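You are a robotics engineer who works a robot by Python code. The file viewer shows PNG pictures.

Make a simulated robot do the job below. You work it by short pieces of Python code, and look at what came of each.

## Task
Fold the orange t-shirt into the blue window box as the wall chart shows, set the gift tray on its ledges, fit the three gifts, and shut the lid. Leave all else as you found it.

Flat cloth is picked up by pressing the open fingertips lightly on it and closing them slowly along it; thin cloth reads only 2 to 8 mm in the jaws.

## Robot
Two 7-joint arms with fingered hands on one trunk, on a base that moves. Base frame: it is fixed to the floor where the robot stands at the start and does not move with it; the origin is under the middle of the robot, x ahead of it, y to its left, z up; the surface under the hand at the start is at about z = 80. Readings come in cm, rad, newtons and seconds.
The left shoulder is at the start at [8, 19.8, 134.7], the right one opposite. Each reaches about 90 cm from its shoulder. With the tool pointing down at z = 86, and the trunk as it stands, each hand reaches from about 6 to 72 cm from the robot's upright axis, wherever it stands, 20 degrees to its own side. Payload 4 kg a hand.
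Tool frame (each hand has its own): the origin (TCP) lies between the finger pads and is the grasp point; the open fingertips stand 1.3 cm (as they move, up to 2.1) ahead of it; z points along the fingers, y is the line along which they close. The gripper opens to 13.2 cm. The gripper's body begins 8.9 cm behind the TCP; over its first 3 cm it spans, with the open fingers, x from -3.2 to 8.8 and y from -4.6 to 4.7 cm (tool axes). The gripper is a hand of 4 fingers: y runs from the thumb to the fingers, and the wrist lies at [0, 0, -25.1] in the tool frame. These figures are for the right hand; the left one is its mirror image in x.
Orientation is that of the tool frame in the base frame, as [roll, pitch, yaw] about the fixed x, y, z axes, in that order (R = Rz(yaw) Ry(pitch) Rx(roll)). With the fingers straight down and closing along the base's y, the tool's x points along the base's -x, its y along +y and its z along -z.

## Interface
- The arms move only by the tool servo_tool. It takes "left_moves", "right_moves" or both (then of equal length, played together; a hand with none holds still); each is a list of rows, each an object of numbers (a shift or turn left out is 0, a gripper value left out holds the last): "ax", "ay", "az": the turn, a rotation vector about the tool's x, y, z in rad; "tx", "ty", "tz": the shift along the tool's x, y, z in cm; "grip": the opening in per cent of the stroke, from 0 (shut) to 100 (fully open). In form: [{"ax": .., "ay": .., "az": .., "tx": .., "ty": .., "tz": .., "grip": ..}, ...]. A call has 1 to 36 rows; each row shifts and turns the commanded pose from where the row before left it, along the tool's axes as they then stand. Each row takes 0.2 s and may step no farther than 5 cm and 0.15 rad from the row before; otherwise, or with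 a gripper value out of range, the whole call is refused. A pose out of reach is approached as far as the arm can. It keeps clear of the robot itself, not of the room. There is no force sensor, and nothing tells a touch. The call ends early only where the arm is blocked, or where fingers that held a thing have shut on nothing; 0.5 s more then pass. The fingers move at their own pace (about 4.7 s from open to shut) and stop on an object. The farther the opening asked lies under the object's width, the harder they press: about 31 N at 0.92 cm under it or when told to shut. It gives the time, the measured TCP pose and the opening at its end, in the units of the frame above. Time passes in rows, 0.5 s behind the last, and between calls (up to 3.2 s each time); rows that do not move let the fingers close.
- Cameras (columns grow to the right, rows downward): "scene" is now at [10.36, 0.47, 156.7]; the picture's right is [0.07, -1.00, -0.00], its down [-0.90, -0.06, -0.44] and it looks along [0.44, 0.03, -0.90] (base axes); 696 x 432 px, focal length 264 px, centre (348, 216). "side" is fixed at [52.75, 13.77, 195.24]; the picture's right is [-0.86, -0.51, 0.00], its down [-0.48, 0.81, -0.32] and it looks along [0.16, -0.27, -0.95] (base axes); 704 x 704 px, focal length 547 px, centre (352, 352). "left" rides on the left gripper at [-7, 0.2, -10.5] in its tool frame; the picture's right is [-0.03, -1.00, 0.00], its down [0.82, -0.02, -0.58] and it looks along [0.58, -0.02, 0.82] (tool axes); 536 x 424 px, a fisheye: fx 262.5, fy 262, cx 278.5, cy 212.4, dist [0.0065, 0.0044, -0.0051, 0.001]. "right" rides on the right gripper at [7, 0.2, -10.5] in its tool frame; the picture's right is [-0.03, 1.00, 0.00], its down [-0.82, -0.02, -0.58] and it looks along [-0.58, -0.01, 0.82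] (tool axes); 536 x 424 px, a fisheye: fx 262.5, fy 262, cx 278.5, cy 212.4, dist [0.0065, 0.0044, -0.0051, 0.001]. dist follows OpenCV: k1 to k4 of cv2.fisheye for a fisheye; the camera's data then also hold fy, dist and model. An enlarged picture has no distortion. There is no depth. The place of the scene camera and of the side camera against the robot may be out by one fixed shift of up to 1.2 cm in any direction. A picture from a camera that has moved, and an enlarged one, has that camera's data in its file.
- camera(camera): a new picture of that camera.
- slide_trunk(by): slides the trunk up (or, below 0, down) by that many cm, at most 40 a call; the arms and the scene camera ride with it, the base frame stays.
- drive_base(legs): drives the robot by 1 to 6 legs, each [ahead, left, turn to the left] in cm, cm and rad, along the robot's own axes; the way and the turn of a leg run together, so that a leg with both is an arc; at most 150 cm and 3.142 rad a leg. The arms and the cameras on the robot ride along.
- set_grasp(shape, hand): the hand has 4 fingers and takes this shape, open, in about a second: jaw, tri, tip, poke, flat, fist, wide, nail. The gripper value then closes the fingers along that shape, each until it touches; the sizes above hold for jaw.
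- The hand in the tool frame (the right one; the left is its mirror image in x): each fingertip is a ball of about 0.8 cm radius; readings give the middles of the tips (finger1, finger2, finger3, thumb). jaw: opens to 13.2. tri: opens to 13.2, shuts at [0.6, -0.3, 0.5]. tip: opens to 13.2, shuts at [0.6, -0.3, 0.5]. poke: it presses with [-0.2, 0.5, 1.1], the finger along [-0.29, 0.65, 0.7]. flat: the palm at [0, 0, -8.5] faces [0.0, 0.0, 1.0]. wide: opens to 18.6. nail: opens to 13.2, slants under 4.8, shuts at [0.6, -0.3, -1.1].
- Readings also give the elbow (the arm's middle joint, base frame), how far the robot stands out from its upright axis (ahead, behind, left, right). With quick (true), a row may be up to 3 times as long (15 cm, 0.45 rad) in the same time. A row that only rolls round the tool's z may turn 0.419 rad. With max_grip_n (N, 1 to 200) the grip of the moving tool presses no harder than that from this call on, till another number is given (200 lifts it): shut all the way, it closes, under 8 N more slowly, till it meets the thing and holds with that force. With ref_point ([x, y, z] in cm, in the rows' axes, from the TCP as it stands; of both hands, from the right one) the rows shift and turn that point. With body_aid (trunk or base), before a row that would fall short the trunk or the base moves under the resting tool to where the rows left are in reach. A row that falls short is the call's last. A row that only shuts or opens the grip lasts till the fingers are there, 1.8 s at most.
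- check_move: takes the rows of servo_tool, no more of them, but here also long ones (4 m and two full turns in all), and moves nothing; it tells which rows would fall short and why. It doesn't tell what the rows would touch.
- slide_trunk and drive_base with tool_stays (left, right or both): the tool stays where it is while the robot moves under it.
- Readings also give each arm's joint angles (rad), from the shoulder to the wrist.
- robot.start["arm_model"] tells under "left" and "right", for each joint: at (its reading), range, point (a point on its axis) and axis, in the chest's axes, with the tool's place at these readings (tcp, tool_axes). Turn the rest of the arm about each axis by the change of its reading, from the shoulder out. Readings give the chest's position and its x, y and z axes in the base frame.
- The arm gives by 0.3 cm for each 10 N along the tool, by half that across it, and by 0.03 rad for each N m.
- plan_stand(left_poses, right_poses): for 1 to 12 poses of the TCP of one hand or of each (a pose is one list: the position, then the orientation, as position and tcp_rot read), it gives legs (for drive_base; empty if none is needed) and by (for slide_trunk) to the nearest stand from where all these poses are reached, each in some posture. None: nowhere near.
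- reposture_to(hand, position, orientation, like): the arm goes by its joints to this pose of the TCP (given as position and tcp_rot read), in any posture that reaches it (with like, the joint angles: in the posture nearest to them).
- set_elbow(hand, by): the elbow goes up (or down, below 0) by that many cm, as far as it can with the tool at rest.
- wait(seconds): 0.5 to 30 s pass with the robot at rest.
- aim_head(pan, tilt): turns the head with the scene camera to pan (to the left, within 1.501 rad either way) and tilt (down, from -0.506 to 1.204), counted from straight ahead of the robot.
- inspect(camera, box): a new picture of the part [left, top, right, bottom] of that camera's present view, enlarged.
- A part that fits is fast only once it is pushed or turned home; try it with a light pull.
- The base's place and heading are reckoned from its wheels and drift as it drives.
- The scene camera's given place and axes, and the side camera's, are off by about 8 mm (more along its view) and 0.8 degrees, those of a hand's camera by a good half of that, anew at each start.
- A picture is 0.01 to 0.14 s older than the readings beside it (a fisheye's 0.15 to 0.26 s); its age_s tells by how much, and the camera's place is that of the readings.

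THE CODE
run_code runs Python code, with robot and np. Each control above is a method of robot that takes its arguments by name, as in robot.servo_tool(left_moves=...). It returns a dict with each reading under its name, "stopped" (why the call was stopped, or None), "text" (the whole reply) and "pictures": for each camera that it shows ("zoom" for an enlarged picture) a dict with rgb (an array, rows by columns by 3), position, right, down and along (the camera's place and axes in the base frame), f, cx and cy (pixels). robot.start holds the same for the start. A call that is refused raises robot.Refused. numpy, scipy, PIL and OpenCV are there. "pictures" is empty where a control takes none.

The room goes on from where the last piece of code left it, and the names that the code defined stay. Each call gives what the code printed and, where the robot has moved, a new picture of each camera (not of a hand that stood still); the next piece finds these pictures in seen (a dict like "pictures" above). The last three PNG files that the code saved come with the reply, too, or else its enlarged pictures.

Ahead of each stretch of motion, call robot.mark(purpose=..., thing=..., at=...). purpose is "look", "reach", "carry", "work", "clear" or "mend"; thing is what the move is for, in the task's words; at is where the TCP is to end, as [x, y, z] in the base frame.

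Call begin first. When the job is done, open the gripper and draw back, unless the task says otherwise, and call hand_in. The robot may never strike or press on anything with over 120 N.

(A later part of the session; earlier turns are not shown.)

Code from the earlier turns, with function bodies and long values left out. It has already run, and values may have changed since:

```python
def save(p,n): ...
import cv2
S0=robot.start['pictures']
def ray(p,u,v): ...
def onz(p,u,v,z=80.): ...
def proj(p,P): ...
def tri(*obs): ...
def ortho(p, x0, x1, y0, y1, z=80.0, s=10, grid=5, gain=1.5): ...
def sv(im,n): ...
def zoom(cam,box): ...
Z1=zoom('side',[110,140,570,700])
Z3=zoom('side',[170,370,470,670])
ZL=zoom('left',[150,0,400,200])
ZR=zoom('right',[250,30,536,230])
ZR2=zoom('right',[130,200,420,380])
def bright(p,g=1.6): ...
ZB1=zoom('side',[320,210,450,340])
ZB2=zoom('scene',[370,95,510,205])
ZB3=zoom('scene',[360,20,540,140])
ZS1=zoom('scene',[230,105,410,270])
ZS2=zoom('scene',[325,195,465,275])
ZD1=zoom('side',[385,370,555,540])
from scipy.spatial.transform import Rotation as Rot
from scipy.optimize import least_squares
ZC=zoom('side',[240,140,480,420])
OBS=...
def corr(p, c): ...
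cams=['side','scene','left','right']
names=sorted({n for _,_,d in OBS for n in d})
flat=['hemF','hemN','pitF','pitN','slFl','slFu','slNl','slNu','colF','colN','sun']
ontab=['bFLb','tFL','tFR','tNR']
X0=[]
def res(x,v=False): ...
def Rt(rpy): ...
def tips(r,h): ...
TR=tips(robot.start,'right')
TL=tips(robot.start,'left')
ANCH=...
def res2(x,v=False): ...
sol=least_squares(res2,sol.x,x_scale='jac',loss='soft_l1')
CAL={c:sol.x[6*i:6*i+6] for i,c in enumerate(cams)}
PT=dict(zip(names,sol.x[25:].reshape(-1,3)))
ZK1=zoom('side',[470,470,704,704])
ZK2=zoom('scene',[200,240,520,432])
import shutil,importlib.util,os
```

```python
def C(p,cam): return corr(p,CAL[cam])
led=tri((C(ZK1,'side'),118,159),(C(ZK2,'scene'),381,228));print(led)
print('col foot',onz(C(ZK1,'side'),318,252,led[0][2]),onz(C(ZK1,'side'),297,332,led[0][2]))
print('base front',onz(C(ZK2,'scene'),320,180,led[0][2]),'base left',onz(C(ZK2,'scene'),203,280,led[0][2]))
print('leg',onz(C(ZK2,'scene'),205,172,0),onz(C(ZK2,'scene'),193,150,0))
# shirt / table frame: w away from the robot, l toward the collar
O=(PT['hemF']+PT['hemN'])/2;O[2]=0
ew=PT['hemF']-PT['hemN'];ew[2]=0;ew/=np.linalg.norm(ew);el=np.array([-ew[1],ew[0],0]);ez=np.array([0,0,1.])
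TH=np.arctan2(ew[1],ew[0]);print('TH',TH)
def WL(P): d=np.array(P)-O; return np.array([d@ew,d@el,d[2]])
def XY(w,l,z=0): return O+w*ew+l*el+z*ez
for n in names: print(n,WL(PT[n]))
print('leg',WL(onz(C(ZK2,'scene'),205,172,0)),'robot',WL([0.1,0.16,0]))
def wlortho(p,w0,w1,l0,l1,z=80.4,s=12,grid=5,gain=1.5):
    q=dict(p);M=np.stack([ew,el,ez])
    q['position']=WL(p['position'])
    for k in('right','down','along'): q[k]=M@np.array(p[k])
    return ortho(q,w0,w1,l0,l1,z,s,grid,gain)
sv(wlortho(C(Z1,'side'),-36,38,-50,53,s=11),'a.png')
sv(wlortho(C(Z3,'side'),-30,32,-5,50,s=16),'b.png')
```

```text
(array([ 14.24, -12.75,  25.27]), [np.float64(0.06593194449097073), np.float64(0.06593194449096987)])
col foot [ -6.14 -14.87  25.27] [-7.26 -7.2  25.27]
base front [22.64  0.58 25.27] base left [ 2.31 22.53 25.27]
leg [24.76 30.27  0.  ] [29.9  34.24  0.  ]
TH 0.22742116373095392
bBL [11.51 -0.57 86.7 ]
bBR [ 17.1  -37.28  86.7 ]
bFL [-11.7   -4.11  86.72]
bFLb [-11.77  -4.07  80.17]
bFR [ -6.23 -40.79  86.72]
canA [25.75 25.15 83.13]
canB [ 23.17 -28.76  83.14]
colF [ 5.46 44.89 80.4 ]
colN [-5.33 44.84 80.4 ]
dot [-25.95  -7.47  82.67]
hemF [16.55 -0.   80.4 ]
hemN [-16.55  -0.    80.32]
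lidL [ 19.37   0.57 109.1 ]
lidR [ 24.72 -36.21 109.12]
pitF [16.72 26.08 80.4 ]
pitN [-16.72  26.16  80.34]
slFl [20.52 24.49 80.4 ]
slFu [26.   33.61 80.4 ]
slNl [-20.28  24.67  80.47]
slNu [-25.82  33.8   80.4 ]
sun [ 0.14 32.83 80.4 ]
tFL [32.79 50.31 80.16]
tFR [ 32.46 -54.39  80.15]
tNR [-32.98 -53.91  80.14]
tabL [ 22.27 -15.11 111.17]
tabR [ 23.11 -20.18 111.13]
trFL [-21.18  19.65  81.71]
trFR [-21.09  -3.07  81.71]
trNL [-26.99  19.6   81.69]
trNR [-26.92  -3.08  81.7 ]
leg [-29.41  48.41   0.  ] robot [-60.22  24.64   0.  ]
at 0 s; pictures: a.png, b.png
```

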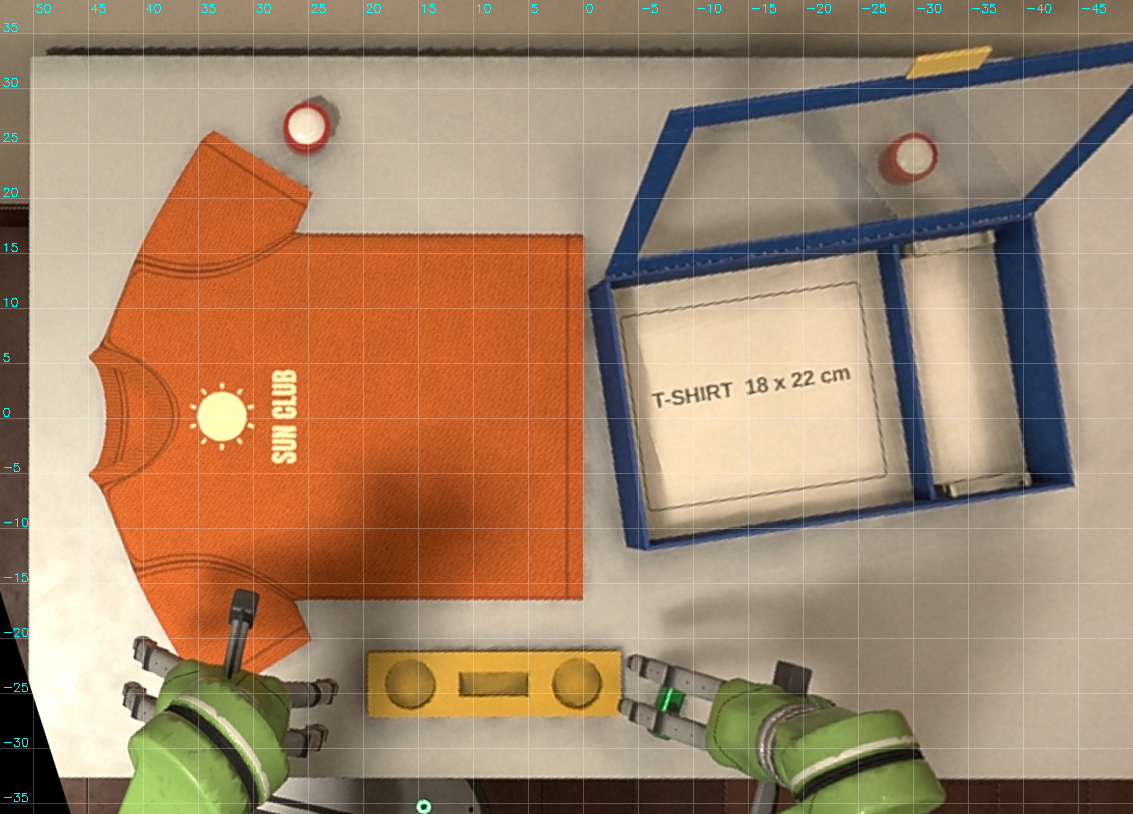

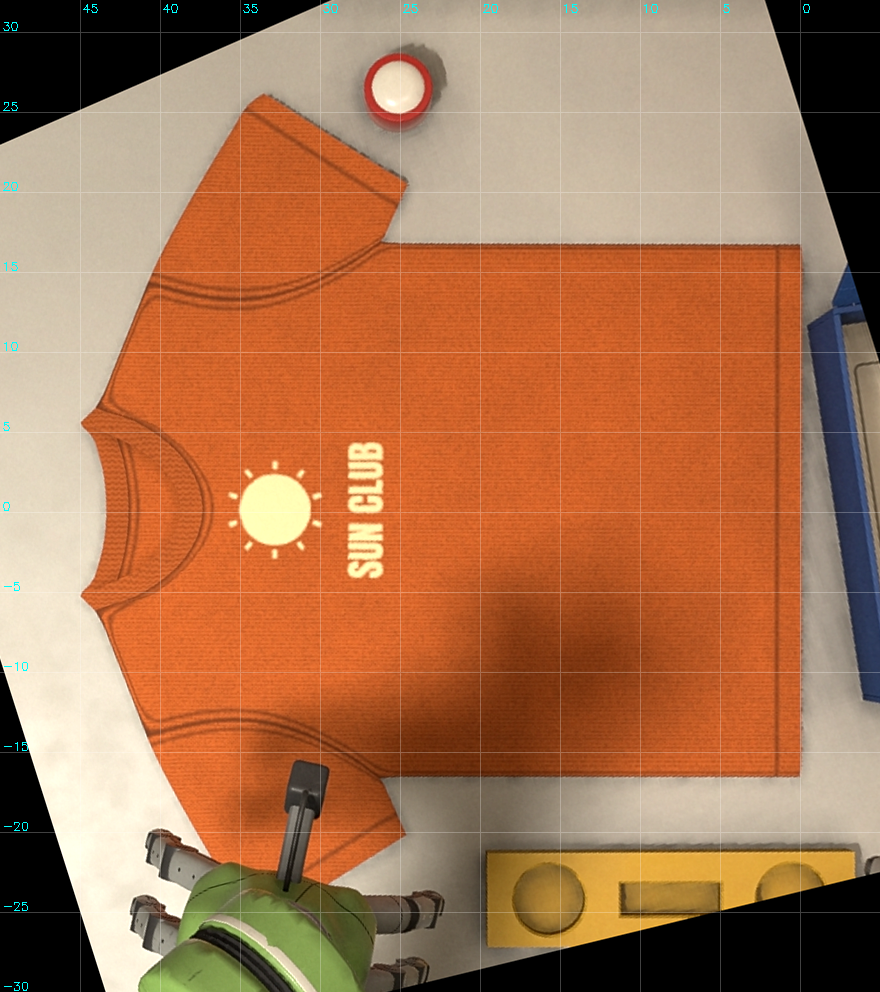

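```python
from scipy.spatial.transform import Slerp
LAST=robot.start
CMD={h:(np.array(LAST[h+'_position'],float),Rt(LAST[h+'_tcp_rot'])) for h in('left','right')}
GRIP={'left':100.,'right':100.}
def meas(h,r=None):
    r=r or LAST; return np.array(r[h+'_position'],float),Rt(r[h+'_tcp_rot'])
def sync(hs=('left','right')):
    for h in hs: CMD[h]=meas(h)
def rows_from(h,poses):
    p,R=CMD[h];rows=[]
    for q,Q,g in poses:
        t=R.T@(np.array(q)-p);a=Rot.from_matrix(R.T@Q).as_rotvec()
        row=dict(tx=float(t[0]),ty=float(t[1]),tz=float(t[2]),ax=float(a[0]),ay=float(a[1]),az=float(a[2]))
        if g is not None: row['grip']=float(np.clip(g,0,100))
        rows.append(row);p,R=np.array(q),Q
    return rows
def status(r=None,hs=('left','right')):
    r=r or LAST
    print('t',r['t'],'stopped',r['stopped'],'chest z',r['chest position'][2])
    for h in hs:
        p,R=meas(h,r);cp,cR=CMD[h]
        print(h,'wlz',WL(p),'err',WL(p)-WL(cp),'rot err',np.degrees(Rot.from_matrix(R@cR.T).as_rotvec()),'gap',r[h+'_finger_gap'],'tipz',tips(r,h)[:,2],'q',r[h+'_joint angles'])
def play(left=None,right=None,check=False,**kw):
    global LAST
    a={}
    if left is not None: a['left_moves']=rows_from('left',left)
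    if right is not None: a['right_moves']=rows_from('right',right)
    if check:
        r=robot.check_move(**a);print(r['text']);return r
    r=robot.servo_tool(**a,**kw);LAST=r
    for h,ps in(('left',left),('right',right)):
        if ps is not None:
            CMD[h]=(np.array(ps[-1][0]),ps[-1][1])
            for _,_,g in ps:
                if g is not None: GRIP[h]=g
    if r['stopped']: print('STOPPED',r['text'])
    return r
def G(cm): return cm/13.2*100
def seg(a,b,n,g0=None,g1=None,ease=True):
    # a,b: (p,R); n rows
    sl=Slerp([0,1],Rot.from_matrix([a[1],b[1]]));out=[]
    for i in range(1,n+1):
        s=i/n
        if ease: s=0.5*s+0.5*(3*s*s-2*s**3)
        g=None if g1 is None else (g1 if g0 is None else g0+(g1-g0)*i/n)
        out.append((np.array(a[0])+(np.array(b[0])-np.array(a[0]))*s,sl(s).as_matrix(),g))
    return out
def drive_to(w,l,th,**kw):
    global LAST
    x,y,h=LAST['robot x, y, heading'];T=XY(w,l)[:2]-[x,y];d=th-h
    a=h+d/2;v=np.array([[np.cos(a),np.sin(a)],[-np.sin(a),np.cos(a)]])@T/np.sinc(d/2/np.pi)
    r=robot.drive_base(legs=[[float(v[0]),float(v[1]),float(d)]],**kw);LAST=r;sync();return r
robot.mark(purpose='reach',thing='orange t-shirt',at=[float(a) for a in XY(-14.4,32,96)])
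r=drive_to(-50,17,TH)
print(r['text']);status();print(WL([*r['robot x, y, heading'][:2],0]))
```

```text
t: 1.9
left_position: [43.25, 17.78, 96.1]
left_tcp_rot: [3.142, -0.005, -2.909]
left_finger_gap: 13.2
left_shape: jaw
left_fingertips: [[-1.79, 7.38, 0.5], [1.8, 7.41, 0.51], [1.76, -7.33, 0.57], [-1.81, -7.43, 0.47]]
left_joint angles: [-0.159, -0.955, 1.529, 1.396, 2.084, 2.592, -2.468]
left_elbow: [13.6, 15.7, 112.8]
right_position: [59.23, -19.25, 91.34]
right_tcp_rot: [3.14, -0.004, -2.91]
right_finger_gap: 13.2
right_shape: jaw
right_fingertips: [[1.85, 7.45, 0.46], [-1.75, 7.42, 0.57], [-1.72, -7.34, 0.53], [1.83, -7.36, 0.43]]
right_joint angles: [0.134, -0.564, 1.286, 1.173, 2.206, 2.436, 0.501]
right_elbow: [29.11, -22.2, 110.3]
trunk travel left (down, up): [-75.6, 8.4]
robot x, y, heading: [11.86, -5.29, 0.234]
stands out: [49.0, 28.0, 28.0, 33.0]
chest position: [12.3, -5.3, 134.69]
chest axes: [[0.9732, 0.2301, -0.0029], [-0.2301, 0.9732, 0.0008], [0.003, -0.0001, 1.0]]
head pan, tilt: [0.068, 1.114]
t 1.9 stopped None chest z 134.69
left wlz [-14.2   32.07  96.1 ] err [0. 0. 0.] rot err [0. 0. 0.] gap 13.2 tipz [95.59 95.6  95.54 95.62] q [-0.159, -0.955, 1.529, 1.396, 2.084, 2.592, -2.468]
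right wlz [-6.99 -7.61 91.34] err [0. 0. 0.] rot err [0. 0. 0.] gap 13.2 tipz [90.9  90.77 90.79 90.91] q [0.134, -0.564, 1.286, 1.173, 2.206, 2.436, 0.501]
[-49.99  16.68   0.  ]
at 2 s; pictures: scene, right, left, side
```

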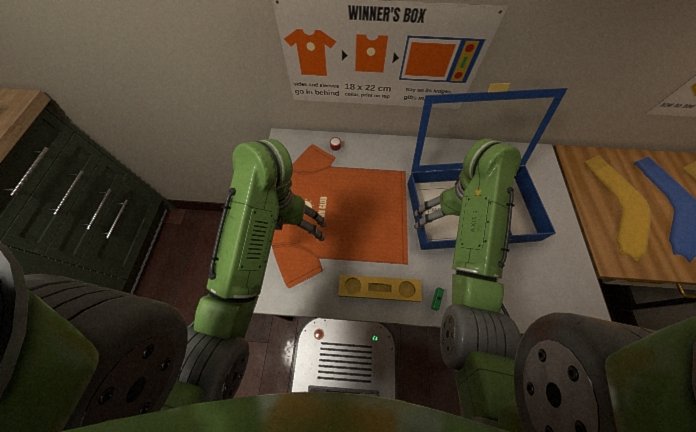

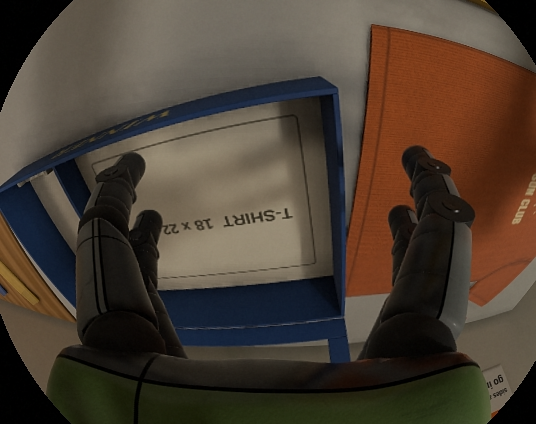

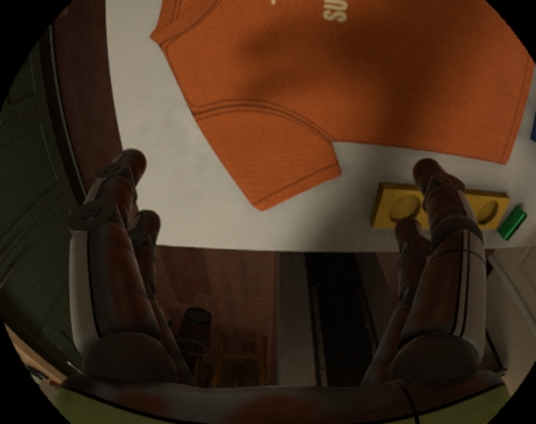

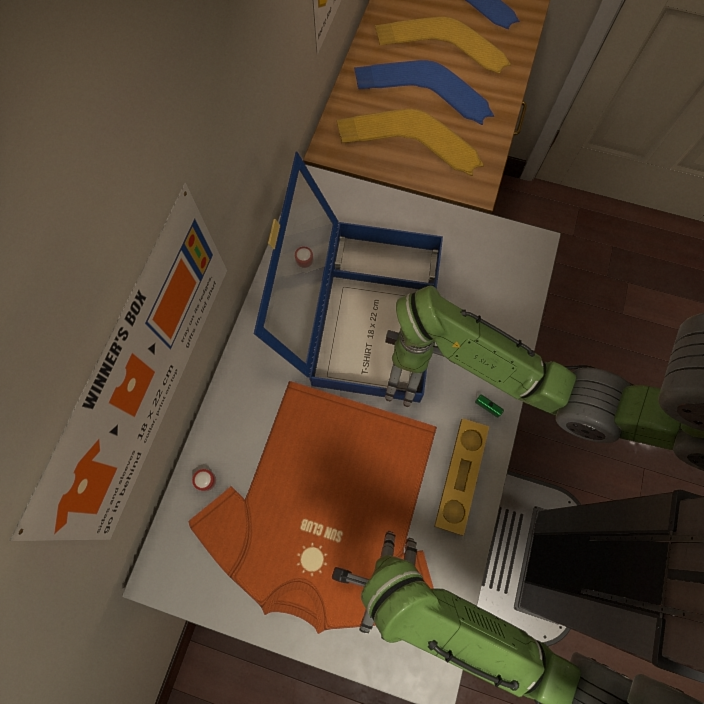

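```python
def overlay(p,pts,g=1.6,rad=4):
    im=bright(p,g).copy()
    for uv in proj(p,pts):
        if np.all(np.abs(uv)<5000): cv2.circle(im,(int(round((uv[0]-.5)*16)),int(round((uv[1]-.5)*16))),rad*16,(0,255,0),1,cv2.LINE_AA,4)
    return im
ALLP=np.array([PT[n] for n in names])
ZA=zoom('scene',[260,110,480,320]);sv(overlay(C(ZA,'scene'),ALLP),'a.png')
ZA2=zoom('scene',[270,0,520,110]);sv(bright(ZA2),'b.png')
ZA3=zoom('right',[260,10,460,340]);sv(overlay(C(ZA3,'right'),ALLP,2.),'c.png')
S1=seen
```

```text
at 2 s; pictures: a.png, b.png, c.png
```

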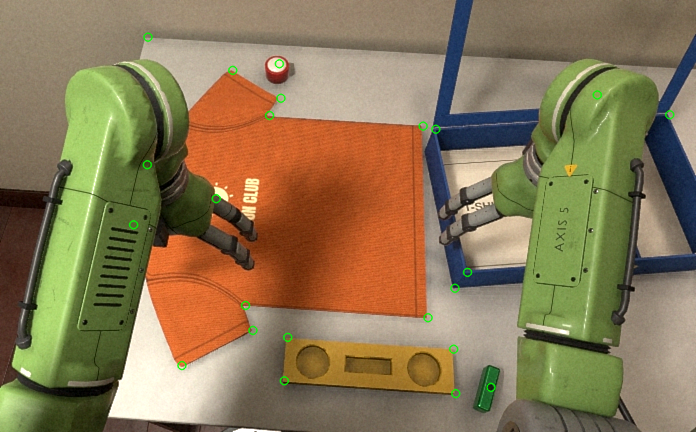

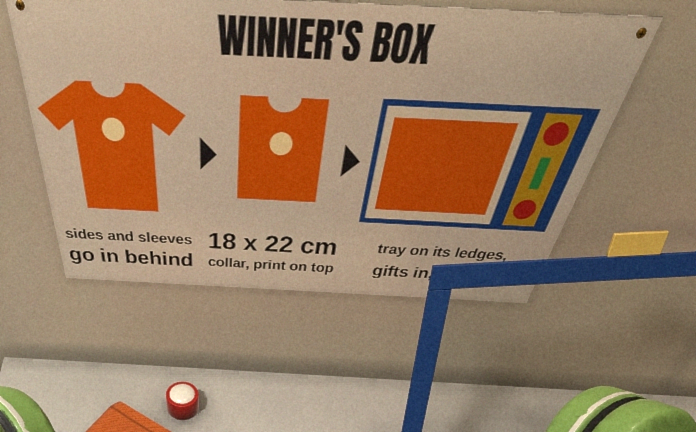

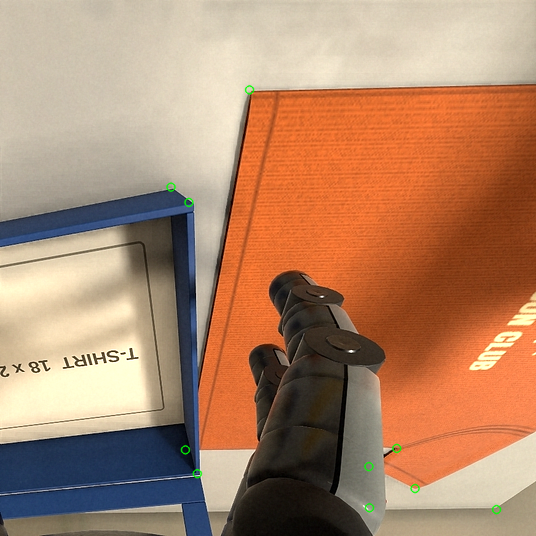

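```python
ZH=zoom('side',[360,270,520,430]);sv(overlay(C(ZH,'side'),np.vstack([tips(LAST,'right'),[S1['right']['position']]]),2.),'a.png')
ZH2=zoom('side',[310,510,470,670]);sv(overlay(C(ZH2,'side'),np.vstack([tips(LAST,'left'),[S1['left']['position']]]),2.),'b.png')
sv(overlay(C(S1['left'],'left'),ALLP,1.6),'c.png')
```

```text
at 2 s; pictures: a.png, b.png, c.png
```

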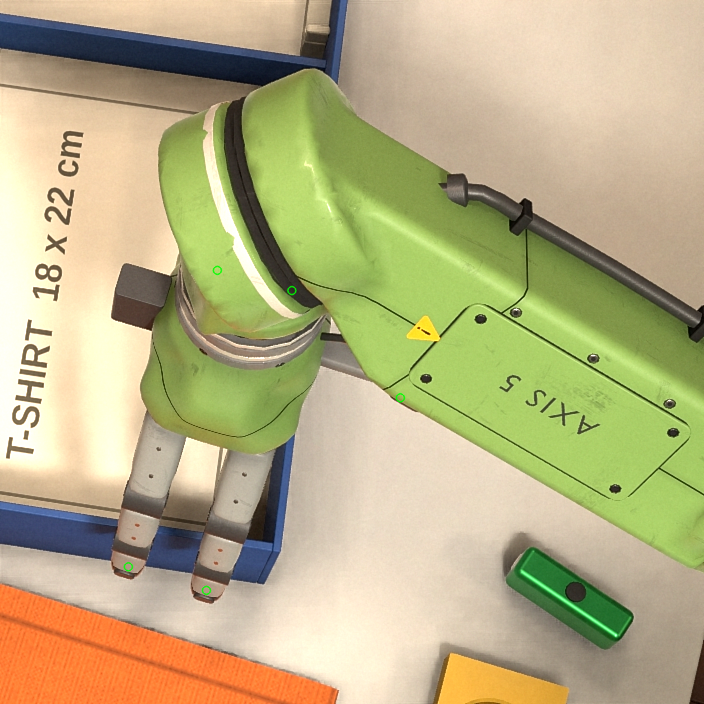

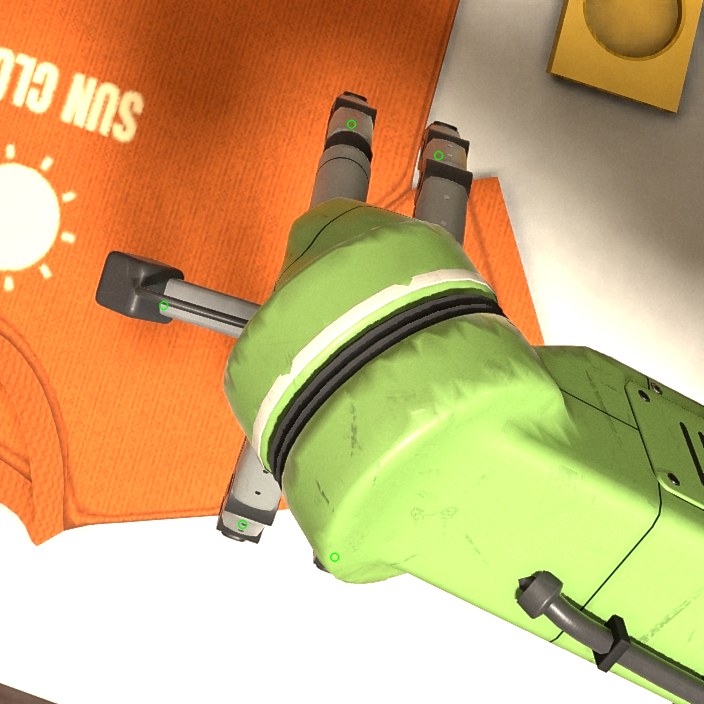

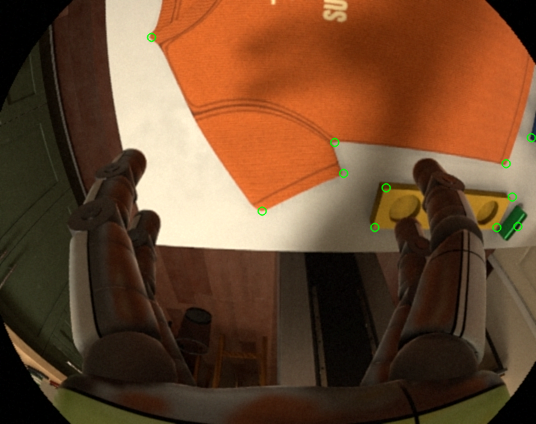

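```python
def Raxes(x,z): 
    x=np.array(x,float);z=np.array(z,float);z/=np.linalg.norm(z);x=x-z*(x@z);x/=np.linalg.norm(x);return np.stack([x,np.cross(z,x),z],1)
def rotv(a,deg): return Rot.from_rotvec(np.array(a)*np.radians(deg)).as_matrix()
RR0=Raxes(el,-ez);RL0=Raxes(-el,-ez)
def bez(P,n,R0,R1,g0=None,g1=None,rs=(0,1)):
    # Bezier path with eased timing
    P=np.array(P,float);sl=Slerp([0,1],Rot.from_matrix([R0,R1]));out=[]
    for i in range(1,n+1):
        s=i/n;s=0.5*s+0.5*(3*s*s-2*s**3);Q=P.copy()
        while len(Q)>1: Q=Q[:-1]*(1-s)+Q[1:]*s
        g=None if g1 is None else (g1 if g0 is None else g0+(g1-g0)*i/n)
        out.append((Q[0],sl(float(np.clip((s-rs[0])/(rs[1]-rs[0]),0,1))).as_matrix(),g))
    return out
WF=-9.2
Lp=bez([CMD['left'][0],XY(WF,38.5,92),XY(WF,38.5,84)],17,CMD['left'][1],RL0,None,G(4.6))
Rp=bez([CMD['right'][0],XY(WF,4,93),XY(WF,4,91),XY(WF,4,84)],17,CMD['right'][1],RR0,None,G(4.6))
for a in Rp: print(WL(a[0]),end=' ')
r=play(Lp,Rp,check=True)
# reach check of the later poses of both side folds
def chk(h,poses):
    r=play(**{h:poses},check=True)
for h,l,R0 in(('left',38.5,RL0),('right',4,RR0)):
    chk(h,[(XY(WF,l,84),R0,None),(XY(4,l,98),R0,None),(XY(-15.5,l,82),rotv(el,-35)@R0,None),(XY(0,l,82),R0,None),(XY(-12,l,96),R0,None),(XY(0,l,82),rotv(el,35)@R0,None),(XY(3,l,86),rotv(el,35)@R0,None)])
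```

```text
[-7.21 -6.45 91.5 ] [-7.46 -5.1  91.66] [-7.74 -3.66 91.8 ] [-8.01 -2.22 91.88] [-8.27 -0.87 91.88] [-8.5   0.34 91.77] [-8.7   1.37 91.53] [-8.86  2.21 91.16] [-8.98  2.85 90.64] [-9.07  3.31 89.99] [-9.13  3.62 89.22] [-9.16  3.82 88.35] [-9.19  3.92 87.42] [-9.2   3.97 86.47] [-9.2   3.99 85.55] [-9.2  4.  84.7] [-9.2  4.  84. ] every row is in reach
left fingertips at the last pose, as now bent (base frame): [[38.8, 25.3, 83.6], [39.7, 21.8, 83.6], [54.1, 25.1, 83.6], [53.3, 28.6, 83.6]]
right fingertips at the last pose, as now bent (base frame): [[61.1, -5.0, 83.6], [61.9, -8.5, 83.7], [47.5, -11.8, 83.6], [46.6, -8.3, 83.6]]
left hand would fall short: row 3, 7 (row 3: the arm would meet the robot's body; short by 4.1 cm and 0.105 rad; the last pose is in reach with the trunk moved by -5.0 cm; with body_aid the robot looks for a place from which the rows are in reach)
left fingertips at the last pose, as now bent (base frame): [[51.8, 28.3, 90.0], [52.6, 24.8, 90.0], [64.4, 27.5, 81.5], [63.6, 31.0, 81.5]]
right hand would fall short: row 3, 4, 7 (row 3: joint 7 at its end (1 is at the shoulder); short by 5.0 cm and 0.122 rad; the last pose is in reach with the trunk moved by -5.0 cm; with body_aid the robot looks for a place from which the rows are in reach)
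right fingertips at the last pose, as now bent (base frame): [[71.4, -2.6, 81.5], [72.2, -6.1, 81.5], [60.3, -8.9, 90.0], [59.5, -5.3, 90.0]]
at 2 s; pictures: scene, side
```

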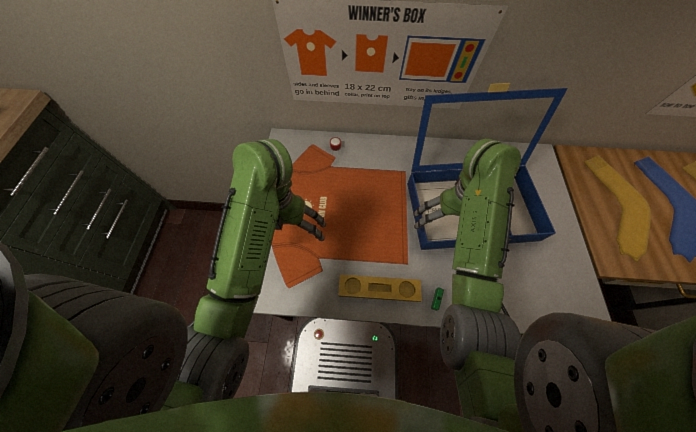

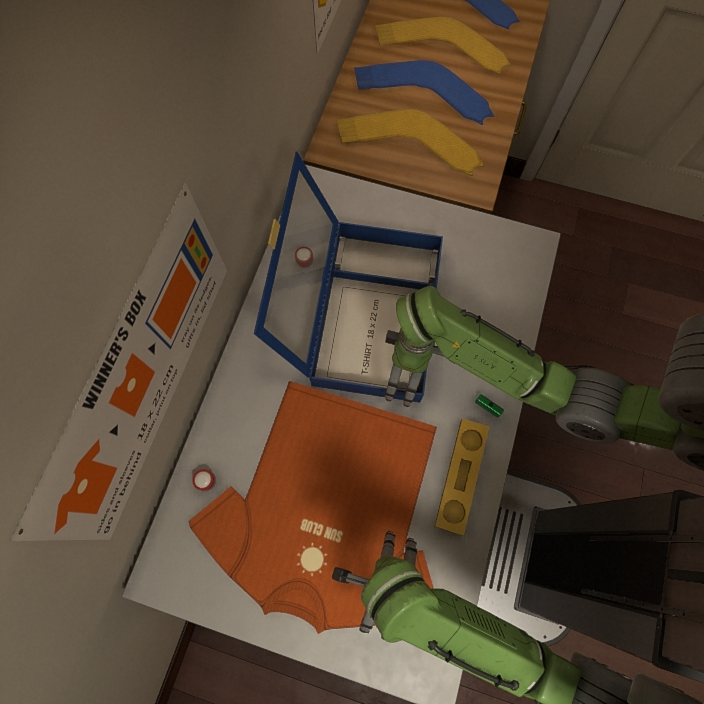

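```python
RR0=Raxes(-el,-ez)
def chk(h,poses,short=True):
    r=robot.check_move(**{h+'_moves':rows_from(h,poses)});print(h,r['text'].split('\n')[0]);return r
for tilt in(25,30,35):
  for wend in(-13,-15.5):
    print(tilt,wend)
    for h,l,R0 in(('left',38.5,RL0),('right',4,RR0)):
        chk(h,[(XY(WF,l,84),R0,None),(XY(4,l,98),R0,None),(XY(wend,l,82),rotv(el,-tilt)@R0,None),(XY(wend-2,l,86),rotv(el,-tilt)@R0,None),(XY(0,l,86),R0,None),(XY(0,l,82),R0,None),(XY(-12,l,96),R0,None),(XY(wend+15,l,82),rotv(el,tilt)@R0,None),(XY(wend+17,l,86),rotv(el,tilt)@R0,None)])
```

```text
25 -13
left left hand would fall short: row 4 (row 4: the arm would meet the robot's body; short by 2.1 cm and 0.0 rad; another posture of the arm reaches the last pose; with body_aid the robot looks for a place from which the rows are in reach)
right every row is in reach
25 -15.5
left left hand would fall short: row 3, 4 (row 3: the arm would meet the robot's body; short by 1.1 cm and 0.017 rad; another posture of the arm reaches the last pose; with body_aid the robot looks for a place from which the rows are in reach)
right every row is in reach
30 -13
left left hand would fall short: row 3, 4 (row 3: the arm would meet the robot's body; short by 0.7 cm and 0.017 rad; another posture of the arm reaches the last pose; with body_aid the robot looks for a place from which the rows are in reach)
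right every row is in reach
30 -15.5
left left hand would fall short: row 3, 4 (row 3: the arm would meet the robot's body; short by 3.0 cm and 0.07 rad; another posture of the arm reaches the last pose; with body_aid the robot looks for a place from which the rows are in reach)
right every row is in reach
35 -13
left left hand would fall short: row 3, 4, 8, 9 (row 3: the arm would meet the robot's body; short by 2.2 cm and 0.052 rad; the last pose is in reach with the trunk moved by -5.0 cm; with body_aid the robot looks for a place from which the rows are in reach)
right right hand would fall short: row 8, 9 (row 8: the arm is stretched; short by 1.2 cm and 0.035 rad; the last pose is in reach with the trunk moved by -5.0 cm; with body_aid the robot looks for a place from which the rows are in reach)
35 -15.5
left left hand would fall short: row 3, 4, 5 (row 3: the arm would meet the robot's body; short by 4.1 cm and 0.105 rad; another posture of the arm reaches the last pose; with body_aid the robot looks for a place from which the rows are in reach)
right every row is in reach
at 2 s; pictures: scene, side
```

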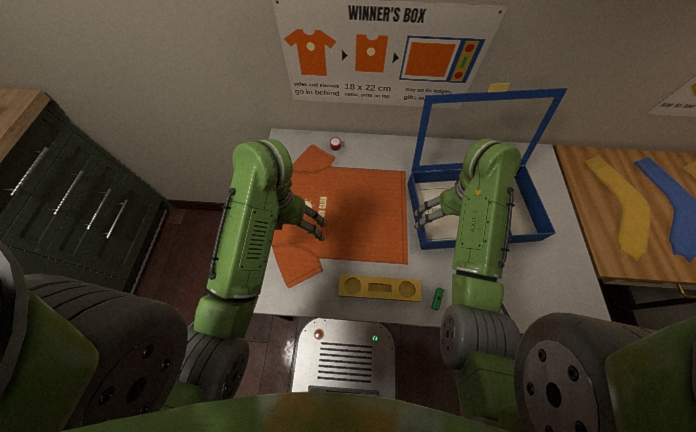

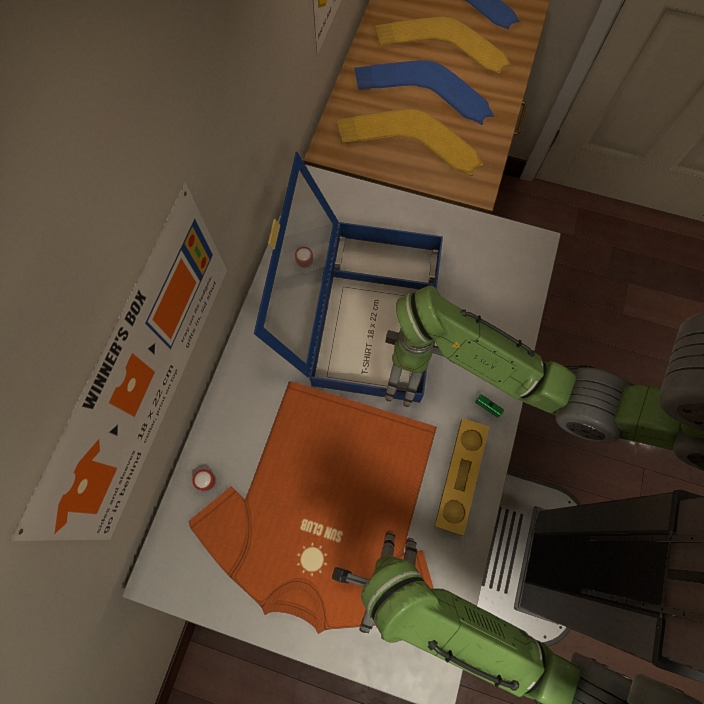

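```python
for dz,dw,dl in((0,0,0),(-4,0,0),(-8,0,0),(5,0,0),(0,0,-3),(0,4,0)):
    print(dz,dw,dl)
    tilt=30;wend=-15
    for h,l,R0 in(('left',38.5+dl,RL0),):
        chk(h,[(XY(WF+dw,l,84+dz),R0,None),(XY(4+dw,l,98+dz),R0,None),(XY(wend+dw,l,82+dz),rotv(el,-tilt)@R0,None),(XY(wend-1.5+dw,l,86+dz),rotv(el,-tilt)@R0,None),(XY(0+dw,l,86+dz),R0,None),(XY(0+dw,l,82+dz),R0,None),(XY(-12+dw,l,96+dz),R0,None),(XY(wend+15+dw,l,82+dz),rotv(el,tilt)@R0,None),(XY(wend+17+dw,l,86+dz),rotv(el,tilt)@R0,None)])
seen=S1
```

```text
0 0 0
left left hand would fall short: row 3, 4 (row 3: the arm would meet the robot's body; short by 2.5 cm and 0.052 rad; another posture of the arm reaches the last pose; with body_aid the robot looks for a place from which the rows are in reach)
-4 0 0
left left hand would fall short: row 3, 4 (row 3: the arm would meet the robot's body; short by 3.6 cm and 0.07 rad; another posture of the arm reaches the last pose; with body_aid the robot looks for a place from which the rows are in reach)
-8 0 0
left left hand would fall short: row 3, 4, 8, 9 (row 3: joint 5 at its end (1 is at the shoulder); short by 3.6 cm and 0.07 rad; the last pose is in reach with the trunk moved by -15.0 cm; with body_aid the robot looks for a place from which the rows are in reach)
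5 0 0
left left hand would fall short: row 3, 4 (row 3: the arm would meet the robot's body; short by 2.3 cm and 0.052 rad; another posture of the arm reaches the last pose; with body_aid the robot looks for a place from which the rows are in reach)
0 0 -3
left every row is in reach
0 4 0
left left hand would fall short: row 4, 8, 9 (row 4: the arm would meet the robot's body; short by 2.0 cm and 0.0 rad; the last pose is in reach with the trunk moved by -5.0 cm; with body_aid the robot looks for a place from which the rows are in reach)
at 2 s; pictures: scene, side
```

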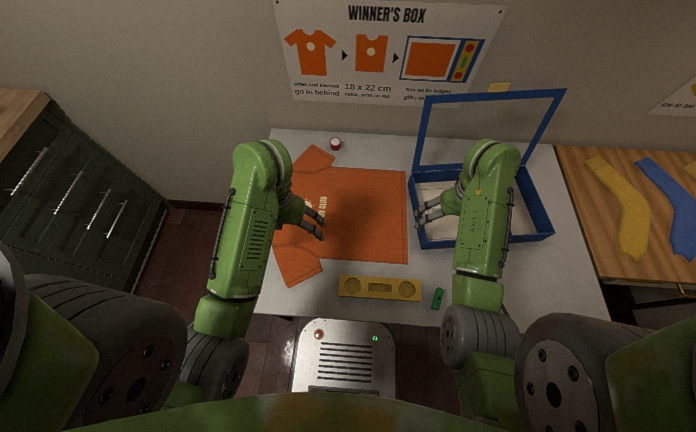

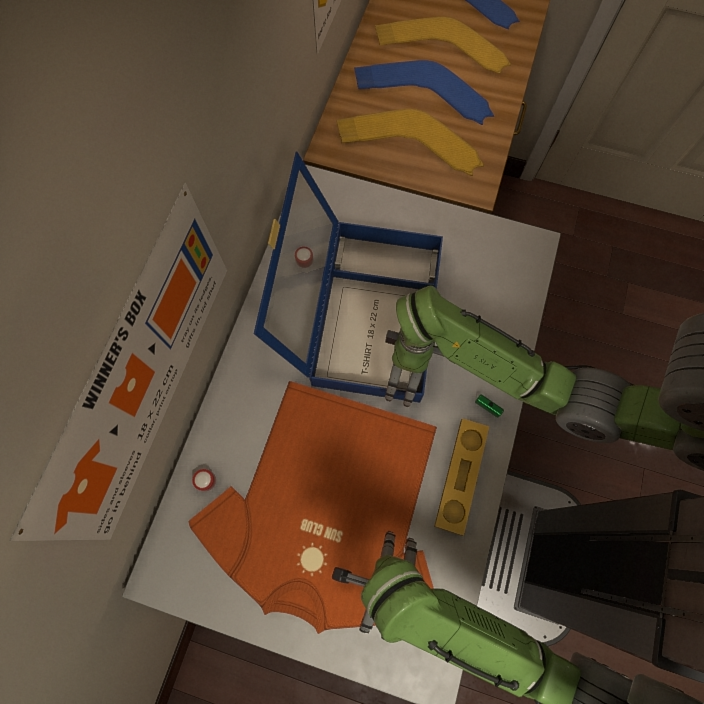

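```python
Lp=bez([CMD['left'][0],XY(WF,38.5,92),XY(WF,38.5,83.6)],17,CMD['left'][1],RL0,None,G(4.6))
Rp=bez([CMD['right'][0],XY(WF,4,93),XY(WF,4,91),XY(WF,4,83.6)],17,CMD['right'][1],RR0,None,G(4.6))
robot.mark(purpose='reach',thing='orange t-shirt',at=[float(a) for a in XY(WF,4,82.3)])
r=play(Lp,Rp);status()
print(r['left_fingertips'],r['right_fingertips'])
```

```text
t 5.8 stopped None chest z 134.7
left wlz [-9.35 38.6  83.65] err [-0.15  0.1   0.05] rot err [-0.12 -0.   -0.15] gap 4.54 tipz [83.21 83.22 83.11 83.14] q [0.061, -0.412, 0.749, 1.487, 2.3, 2.302, -0.909]
right wlz [-9.34  4.1  83.69] err [-0.14  0.1   0.09] rot err [ 0.05 -0.2   0.08] gap 4.59 tipz [83.14 83.14 83.18 83.2 ] q [-0.213, -0.628, 1.21, 1.101, 2.442, 2.066, -0.482]
[[-1.8, 3.08, 0.44], [1.76, 3.02, 0.43], [1.84, -3.11, 0.54], [-1.77, -3.12, 0.51]] [[1.72, 3.14, 0.54], [-1.84, 3.15, 0.54], [-1.82, -3.11, 0.52], [1.8, -3.18, 0.5]]
at 6 s; pictures: scene, right, left, side
```

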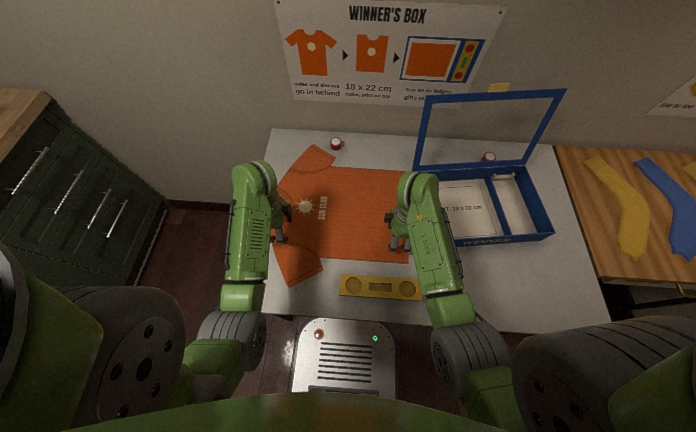

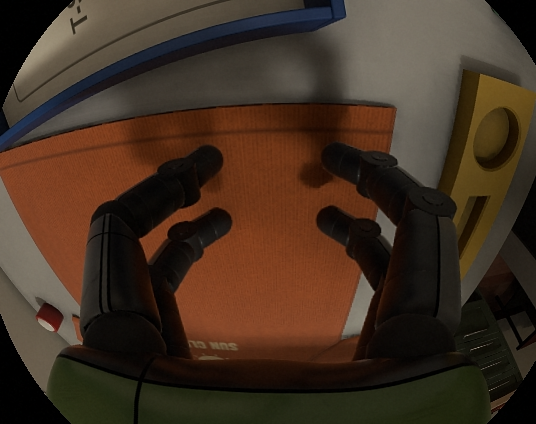

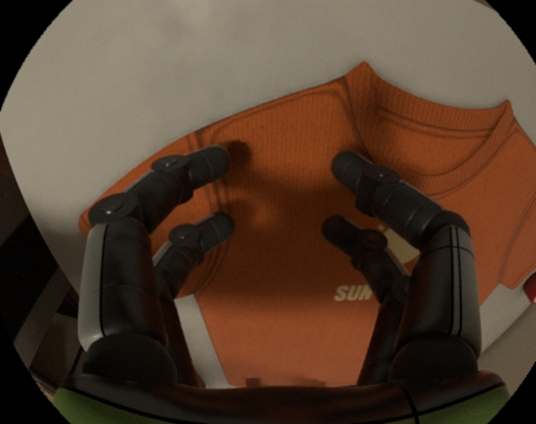

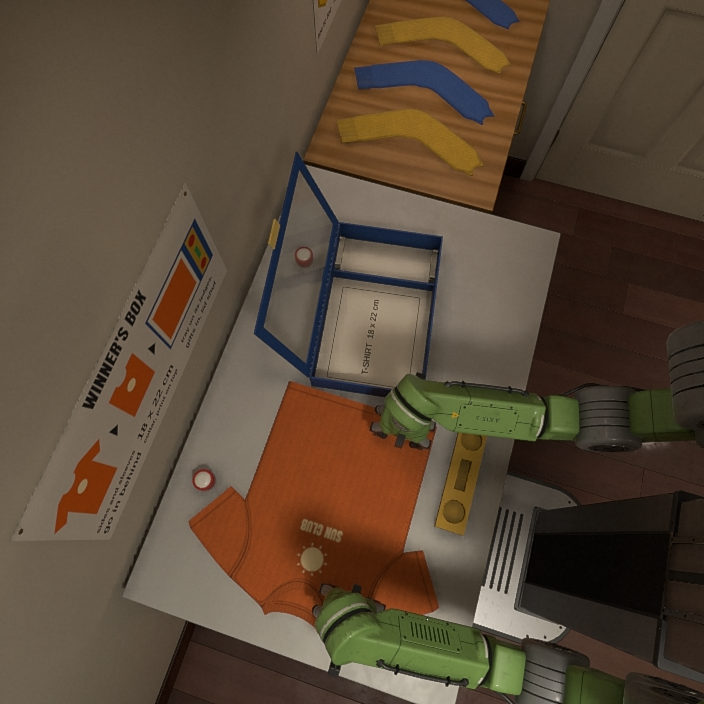

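```python
S2=seen
def onplane(p,u,v,P0,n):
    d=ray(p,u,v);o=np.array(p['position']);return o+d*((P0-o)@n)/(d@n)
p,R=meas('right');q=C(S2['right'],'right')
for uv in((435,200),(378,160),(337,158),(105,213),(175,168)):
    print(R.T@(onplane(q,*uv,p+2.6*R[:,0],R[:,0])-p))
print('hemN',WL(tri((q,396,107),(C(S1['right'],'right'),372,24))[0]),WL(onz(q,396,107,80.4)))
ql=C(S2['left'],'left')
X,e=tri((ql,364,60),(C(S1['left'],'left'),150,37));print('colN',WL(X),e,WL(onz(ql,364,60,80.4)),WL(onz(ql,509,99,80.4)))
sv(overlay(q,ALLP,1.8),'a.png');sv(overlay(ql,ALLP,1.8),'b.png')
ZQ=zoom('scene',[400,140,560,260]);sv(overlay(C(ZQ,'scene'),ALLP),'c.png')
ZQ2=zoom('scene',[470,155,570,250])
```

```text
[ 2.6   5.45 -4.42]
[ 2.6   4.37 -1.36]
[ 2.6   2.63 -1.25]
[ 2.6  -5.51 -4.83]
[ 2.6  -3.91 -1.75]
hemN [-16.55   0.27  79.89] [-16.29   0.13  80.4 ]
colN [-5.17 45.29 79.89] [np.float64(0.05340747867766892), np.float64(0.053407478677655856)] [-5.28 45.31 80.4 ] [ 5.33 45.24 80.4 ]
at 6 s; pictures: a.png, b.png, c.png
```

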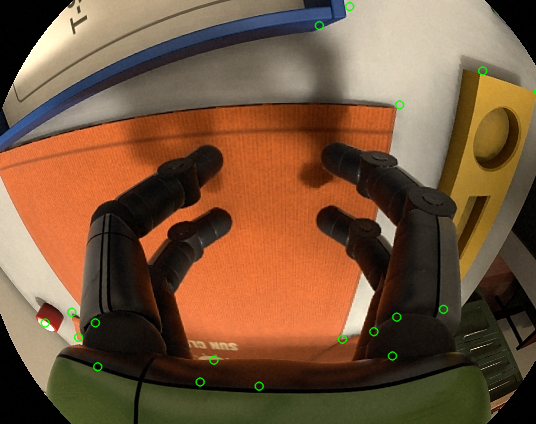

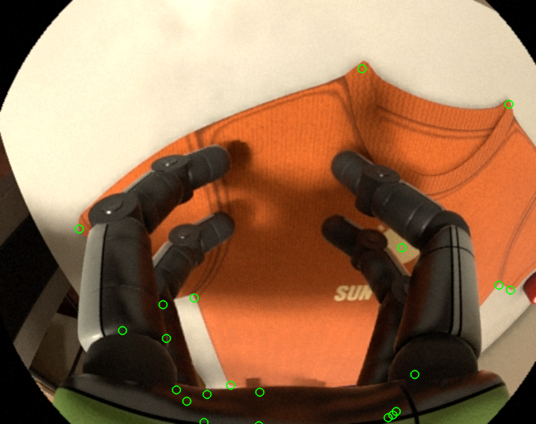

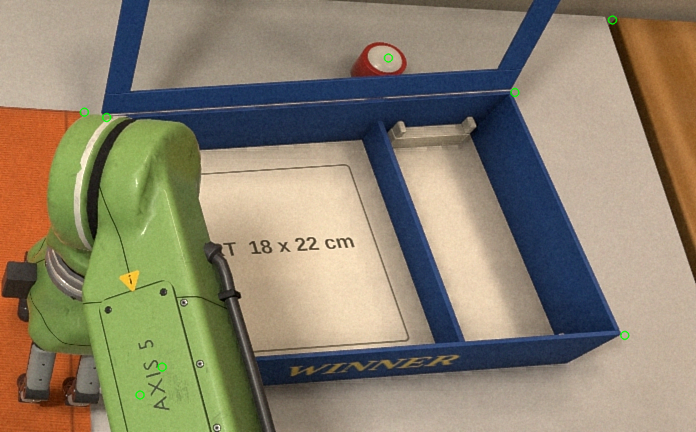

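```python
Lp=seg(CMD['left'],(XY(WF+.1,38.7,81.25),RL0),4);Rp=seg(CMD['right'],(XY(WF+.1,4.1,81.25),RR0),4)
r=play(Lp,Rp);status()
print(r['left_fingertips'],r['right_fingertips'])
```

```text
t 7.0 stopped None chest z 134.9
left wlz [-9.26 38.76 81.55] err [-0.16  0.06  0.3 ] rot err [-0.09 -0.11 -0.21] gap 4.58 tipz [81.1  81.12 81.01 80.95] q [0.066, -0.377, 0.675, 1.466, 2.365, 2.203, -0.852]
right wlz [-9.16  4.21 81.57] err [-0.06  0.11  0.32] rot err [ 0.09 -0.37 -0.04] gap 4.62 tipz [81.01 81.01 81.07 81.09] q [-0.215, -0.59, 1.155, 1.058, 2.491, 1.977, -0.431]
[[-1.8, 3.08, 0.44], [1.76, 3.02, 0.43], [1.83, -2.96, 0.55], [-1.85, -2.97, 0.6]] [[1.72, 3.14, 0.54], [-1.84, 3.15, 0.54], [-1.82, -3.11, 0.52], [1.8, -3.18, 0.5]]
at 7 s; pictures: scene, right, left, side
```

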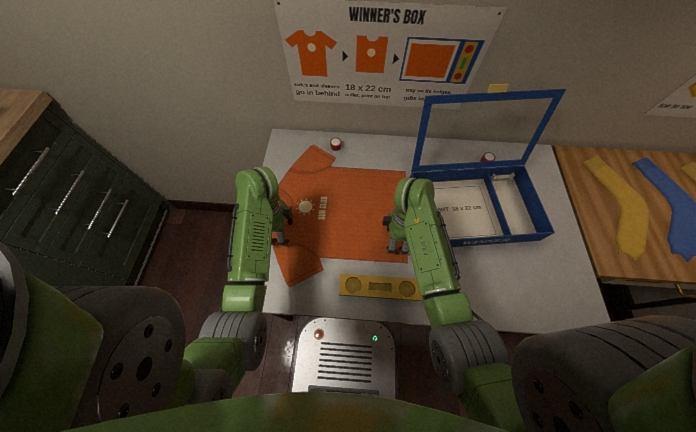

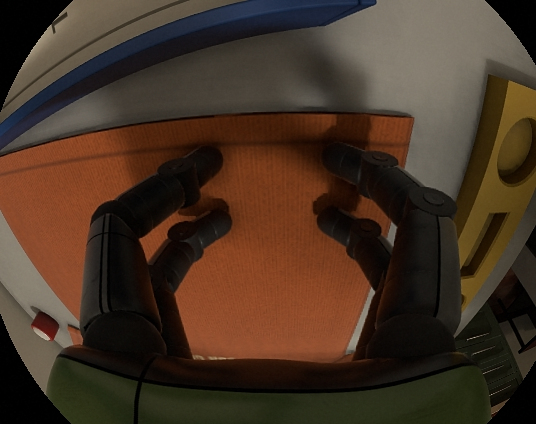

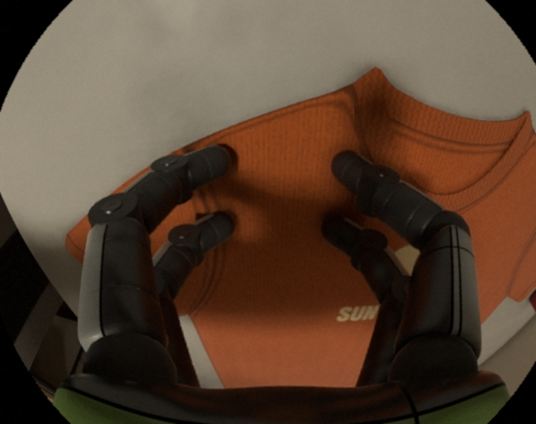

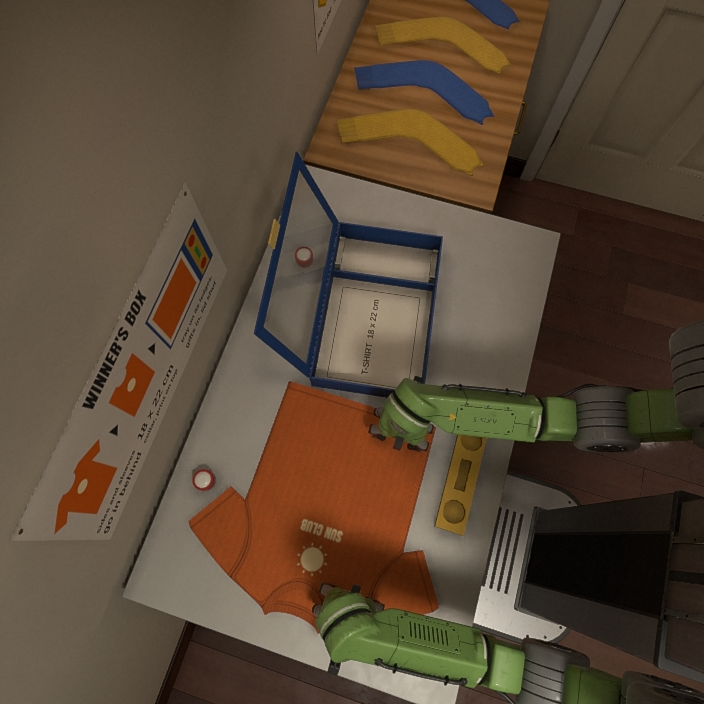

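```python
S3=seen
def planefit(pa,pb,box,zs,s=20):
    out=[]
    for z in zs:
        A=wlortho(pa,*box,z=z,s=s,grid=0,gain=1).astype(np.float32).mean(2);B=wlortho(pb,*box,z=z,s=s,grid=0,gain=1).astype(np.float32).mean(2)
        A=cv2.GaussianBlur(A,(0,0),1)-cv2.GaussianBlur(A,(0,0),6);B=cv2.GaussianBlur(B,(0,0),1)-cv2.GaussianBlur(B,(0,0),6)
        out.append((A*B).sum()/np.sqrt((A*A).sum()*(B*B).sum()))
    return np.array(out)
zs=np.arange(79,81.6,.1)
for h,box in(('right',(-17.5,-14.5,-1,3)),('right',(-3,5,-1,2.5)),('left',(-5,7,40,46))):
    c=planefit(C(S2[h],h),C(S3[h],h),box,zs);print(h,zs[c.argmax()],c.max())
Za=zoom('right',[280,110,420,260]);sv(bright(Za,2.2),'a.png')
Zb=zoom('left',[150,110,400,270]);sv(bright(Zb,2.2),'b.png')
Zc=zoom('right',[140,110,280,260]);sv(bright(Zc,2.2),'c.png')
```

```text
right 79.99999999999994 0.6398269
right 80.6999999999999 0.9274291
left 79.59999999999997 0.7954756
at 7 s; pictures: a.png, b.png, c.png
```

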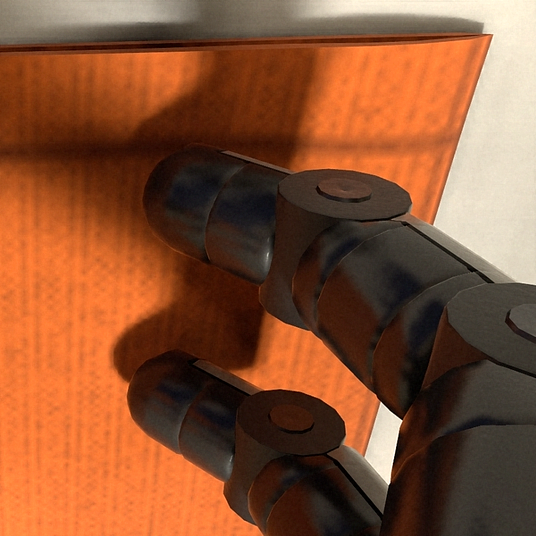

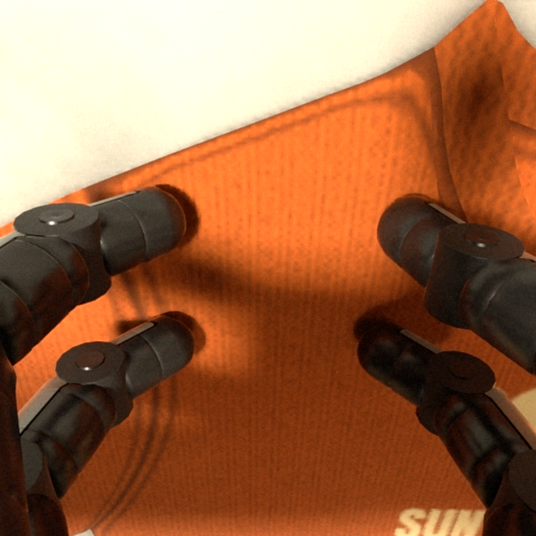

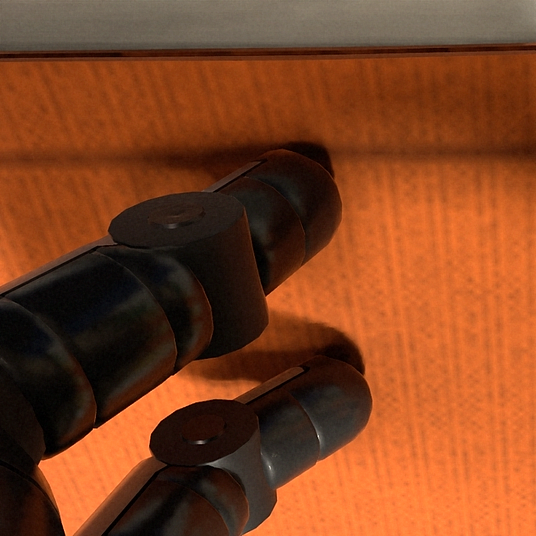

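```python
def nudge(h,dw=0,dl=0,dz=0): return (CMD[h][0]+dw*ew+dl*el+dz*ez,CMD[h][1])
r=play(seg(CMD['left'],nudge('left',dz=-.25),1),seg(CMD['right'],nudge('right',dz=-.25),1));status()
print(r['left_fingertips'],r['right_fingertips'])
```

```text
t 7.5 stopped None chest z 134.9
left wlz [-9.26 38.76 81.53] err [-0.16  0.06  0.53] rot err [-0.09 -0.11 -0.21] gap 4.65 tipz [81.08 81.1  81.06 81.02] q [0.066, -0.374, 0.675, 1.464, 2.367, 2.201, -0.852]
right wlz [-9.19  4.22 81.59] err [-0.09  0.12  0.59] rot err [ 0.2  -0.34 -0.04] gap 4.52 tipz [81.03 81.03 81.09 81.11] q [-0.213, -0.59, 1.155, 1.058, 2.491, 1.977, -0.431]
[[-1.8, 3.08, 0.44], [1.76, 3.02, 0.43], [1.85, -3.01, 0.48], [-1.72, -3.15, 0.51]] [[1.72, 3.14, 0.54], [-1.84, 3.15, 0.54], [-1.82, -3.11, 0.52], [1.8, -3.18, 0.5]]
at 8 s; pictures: scene, side
```

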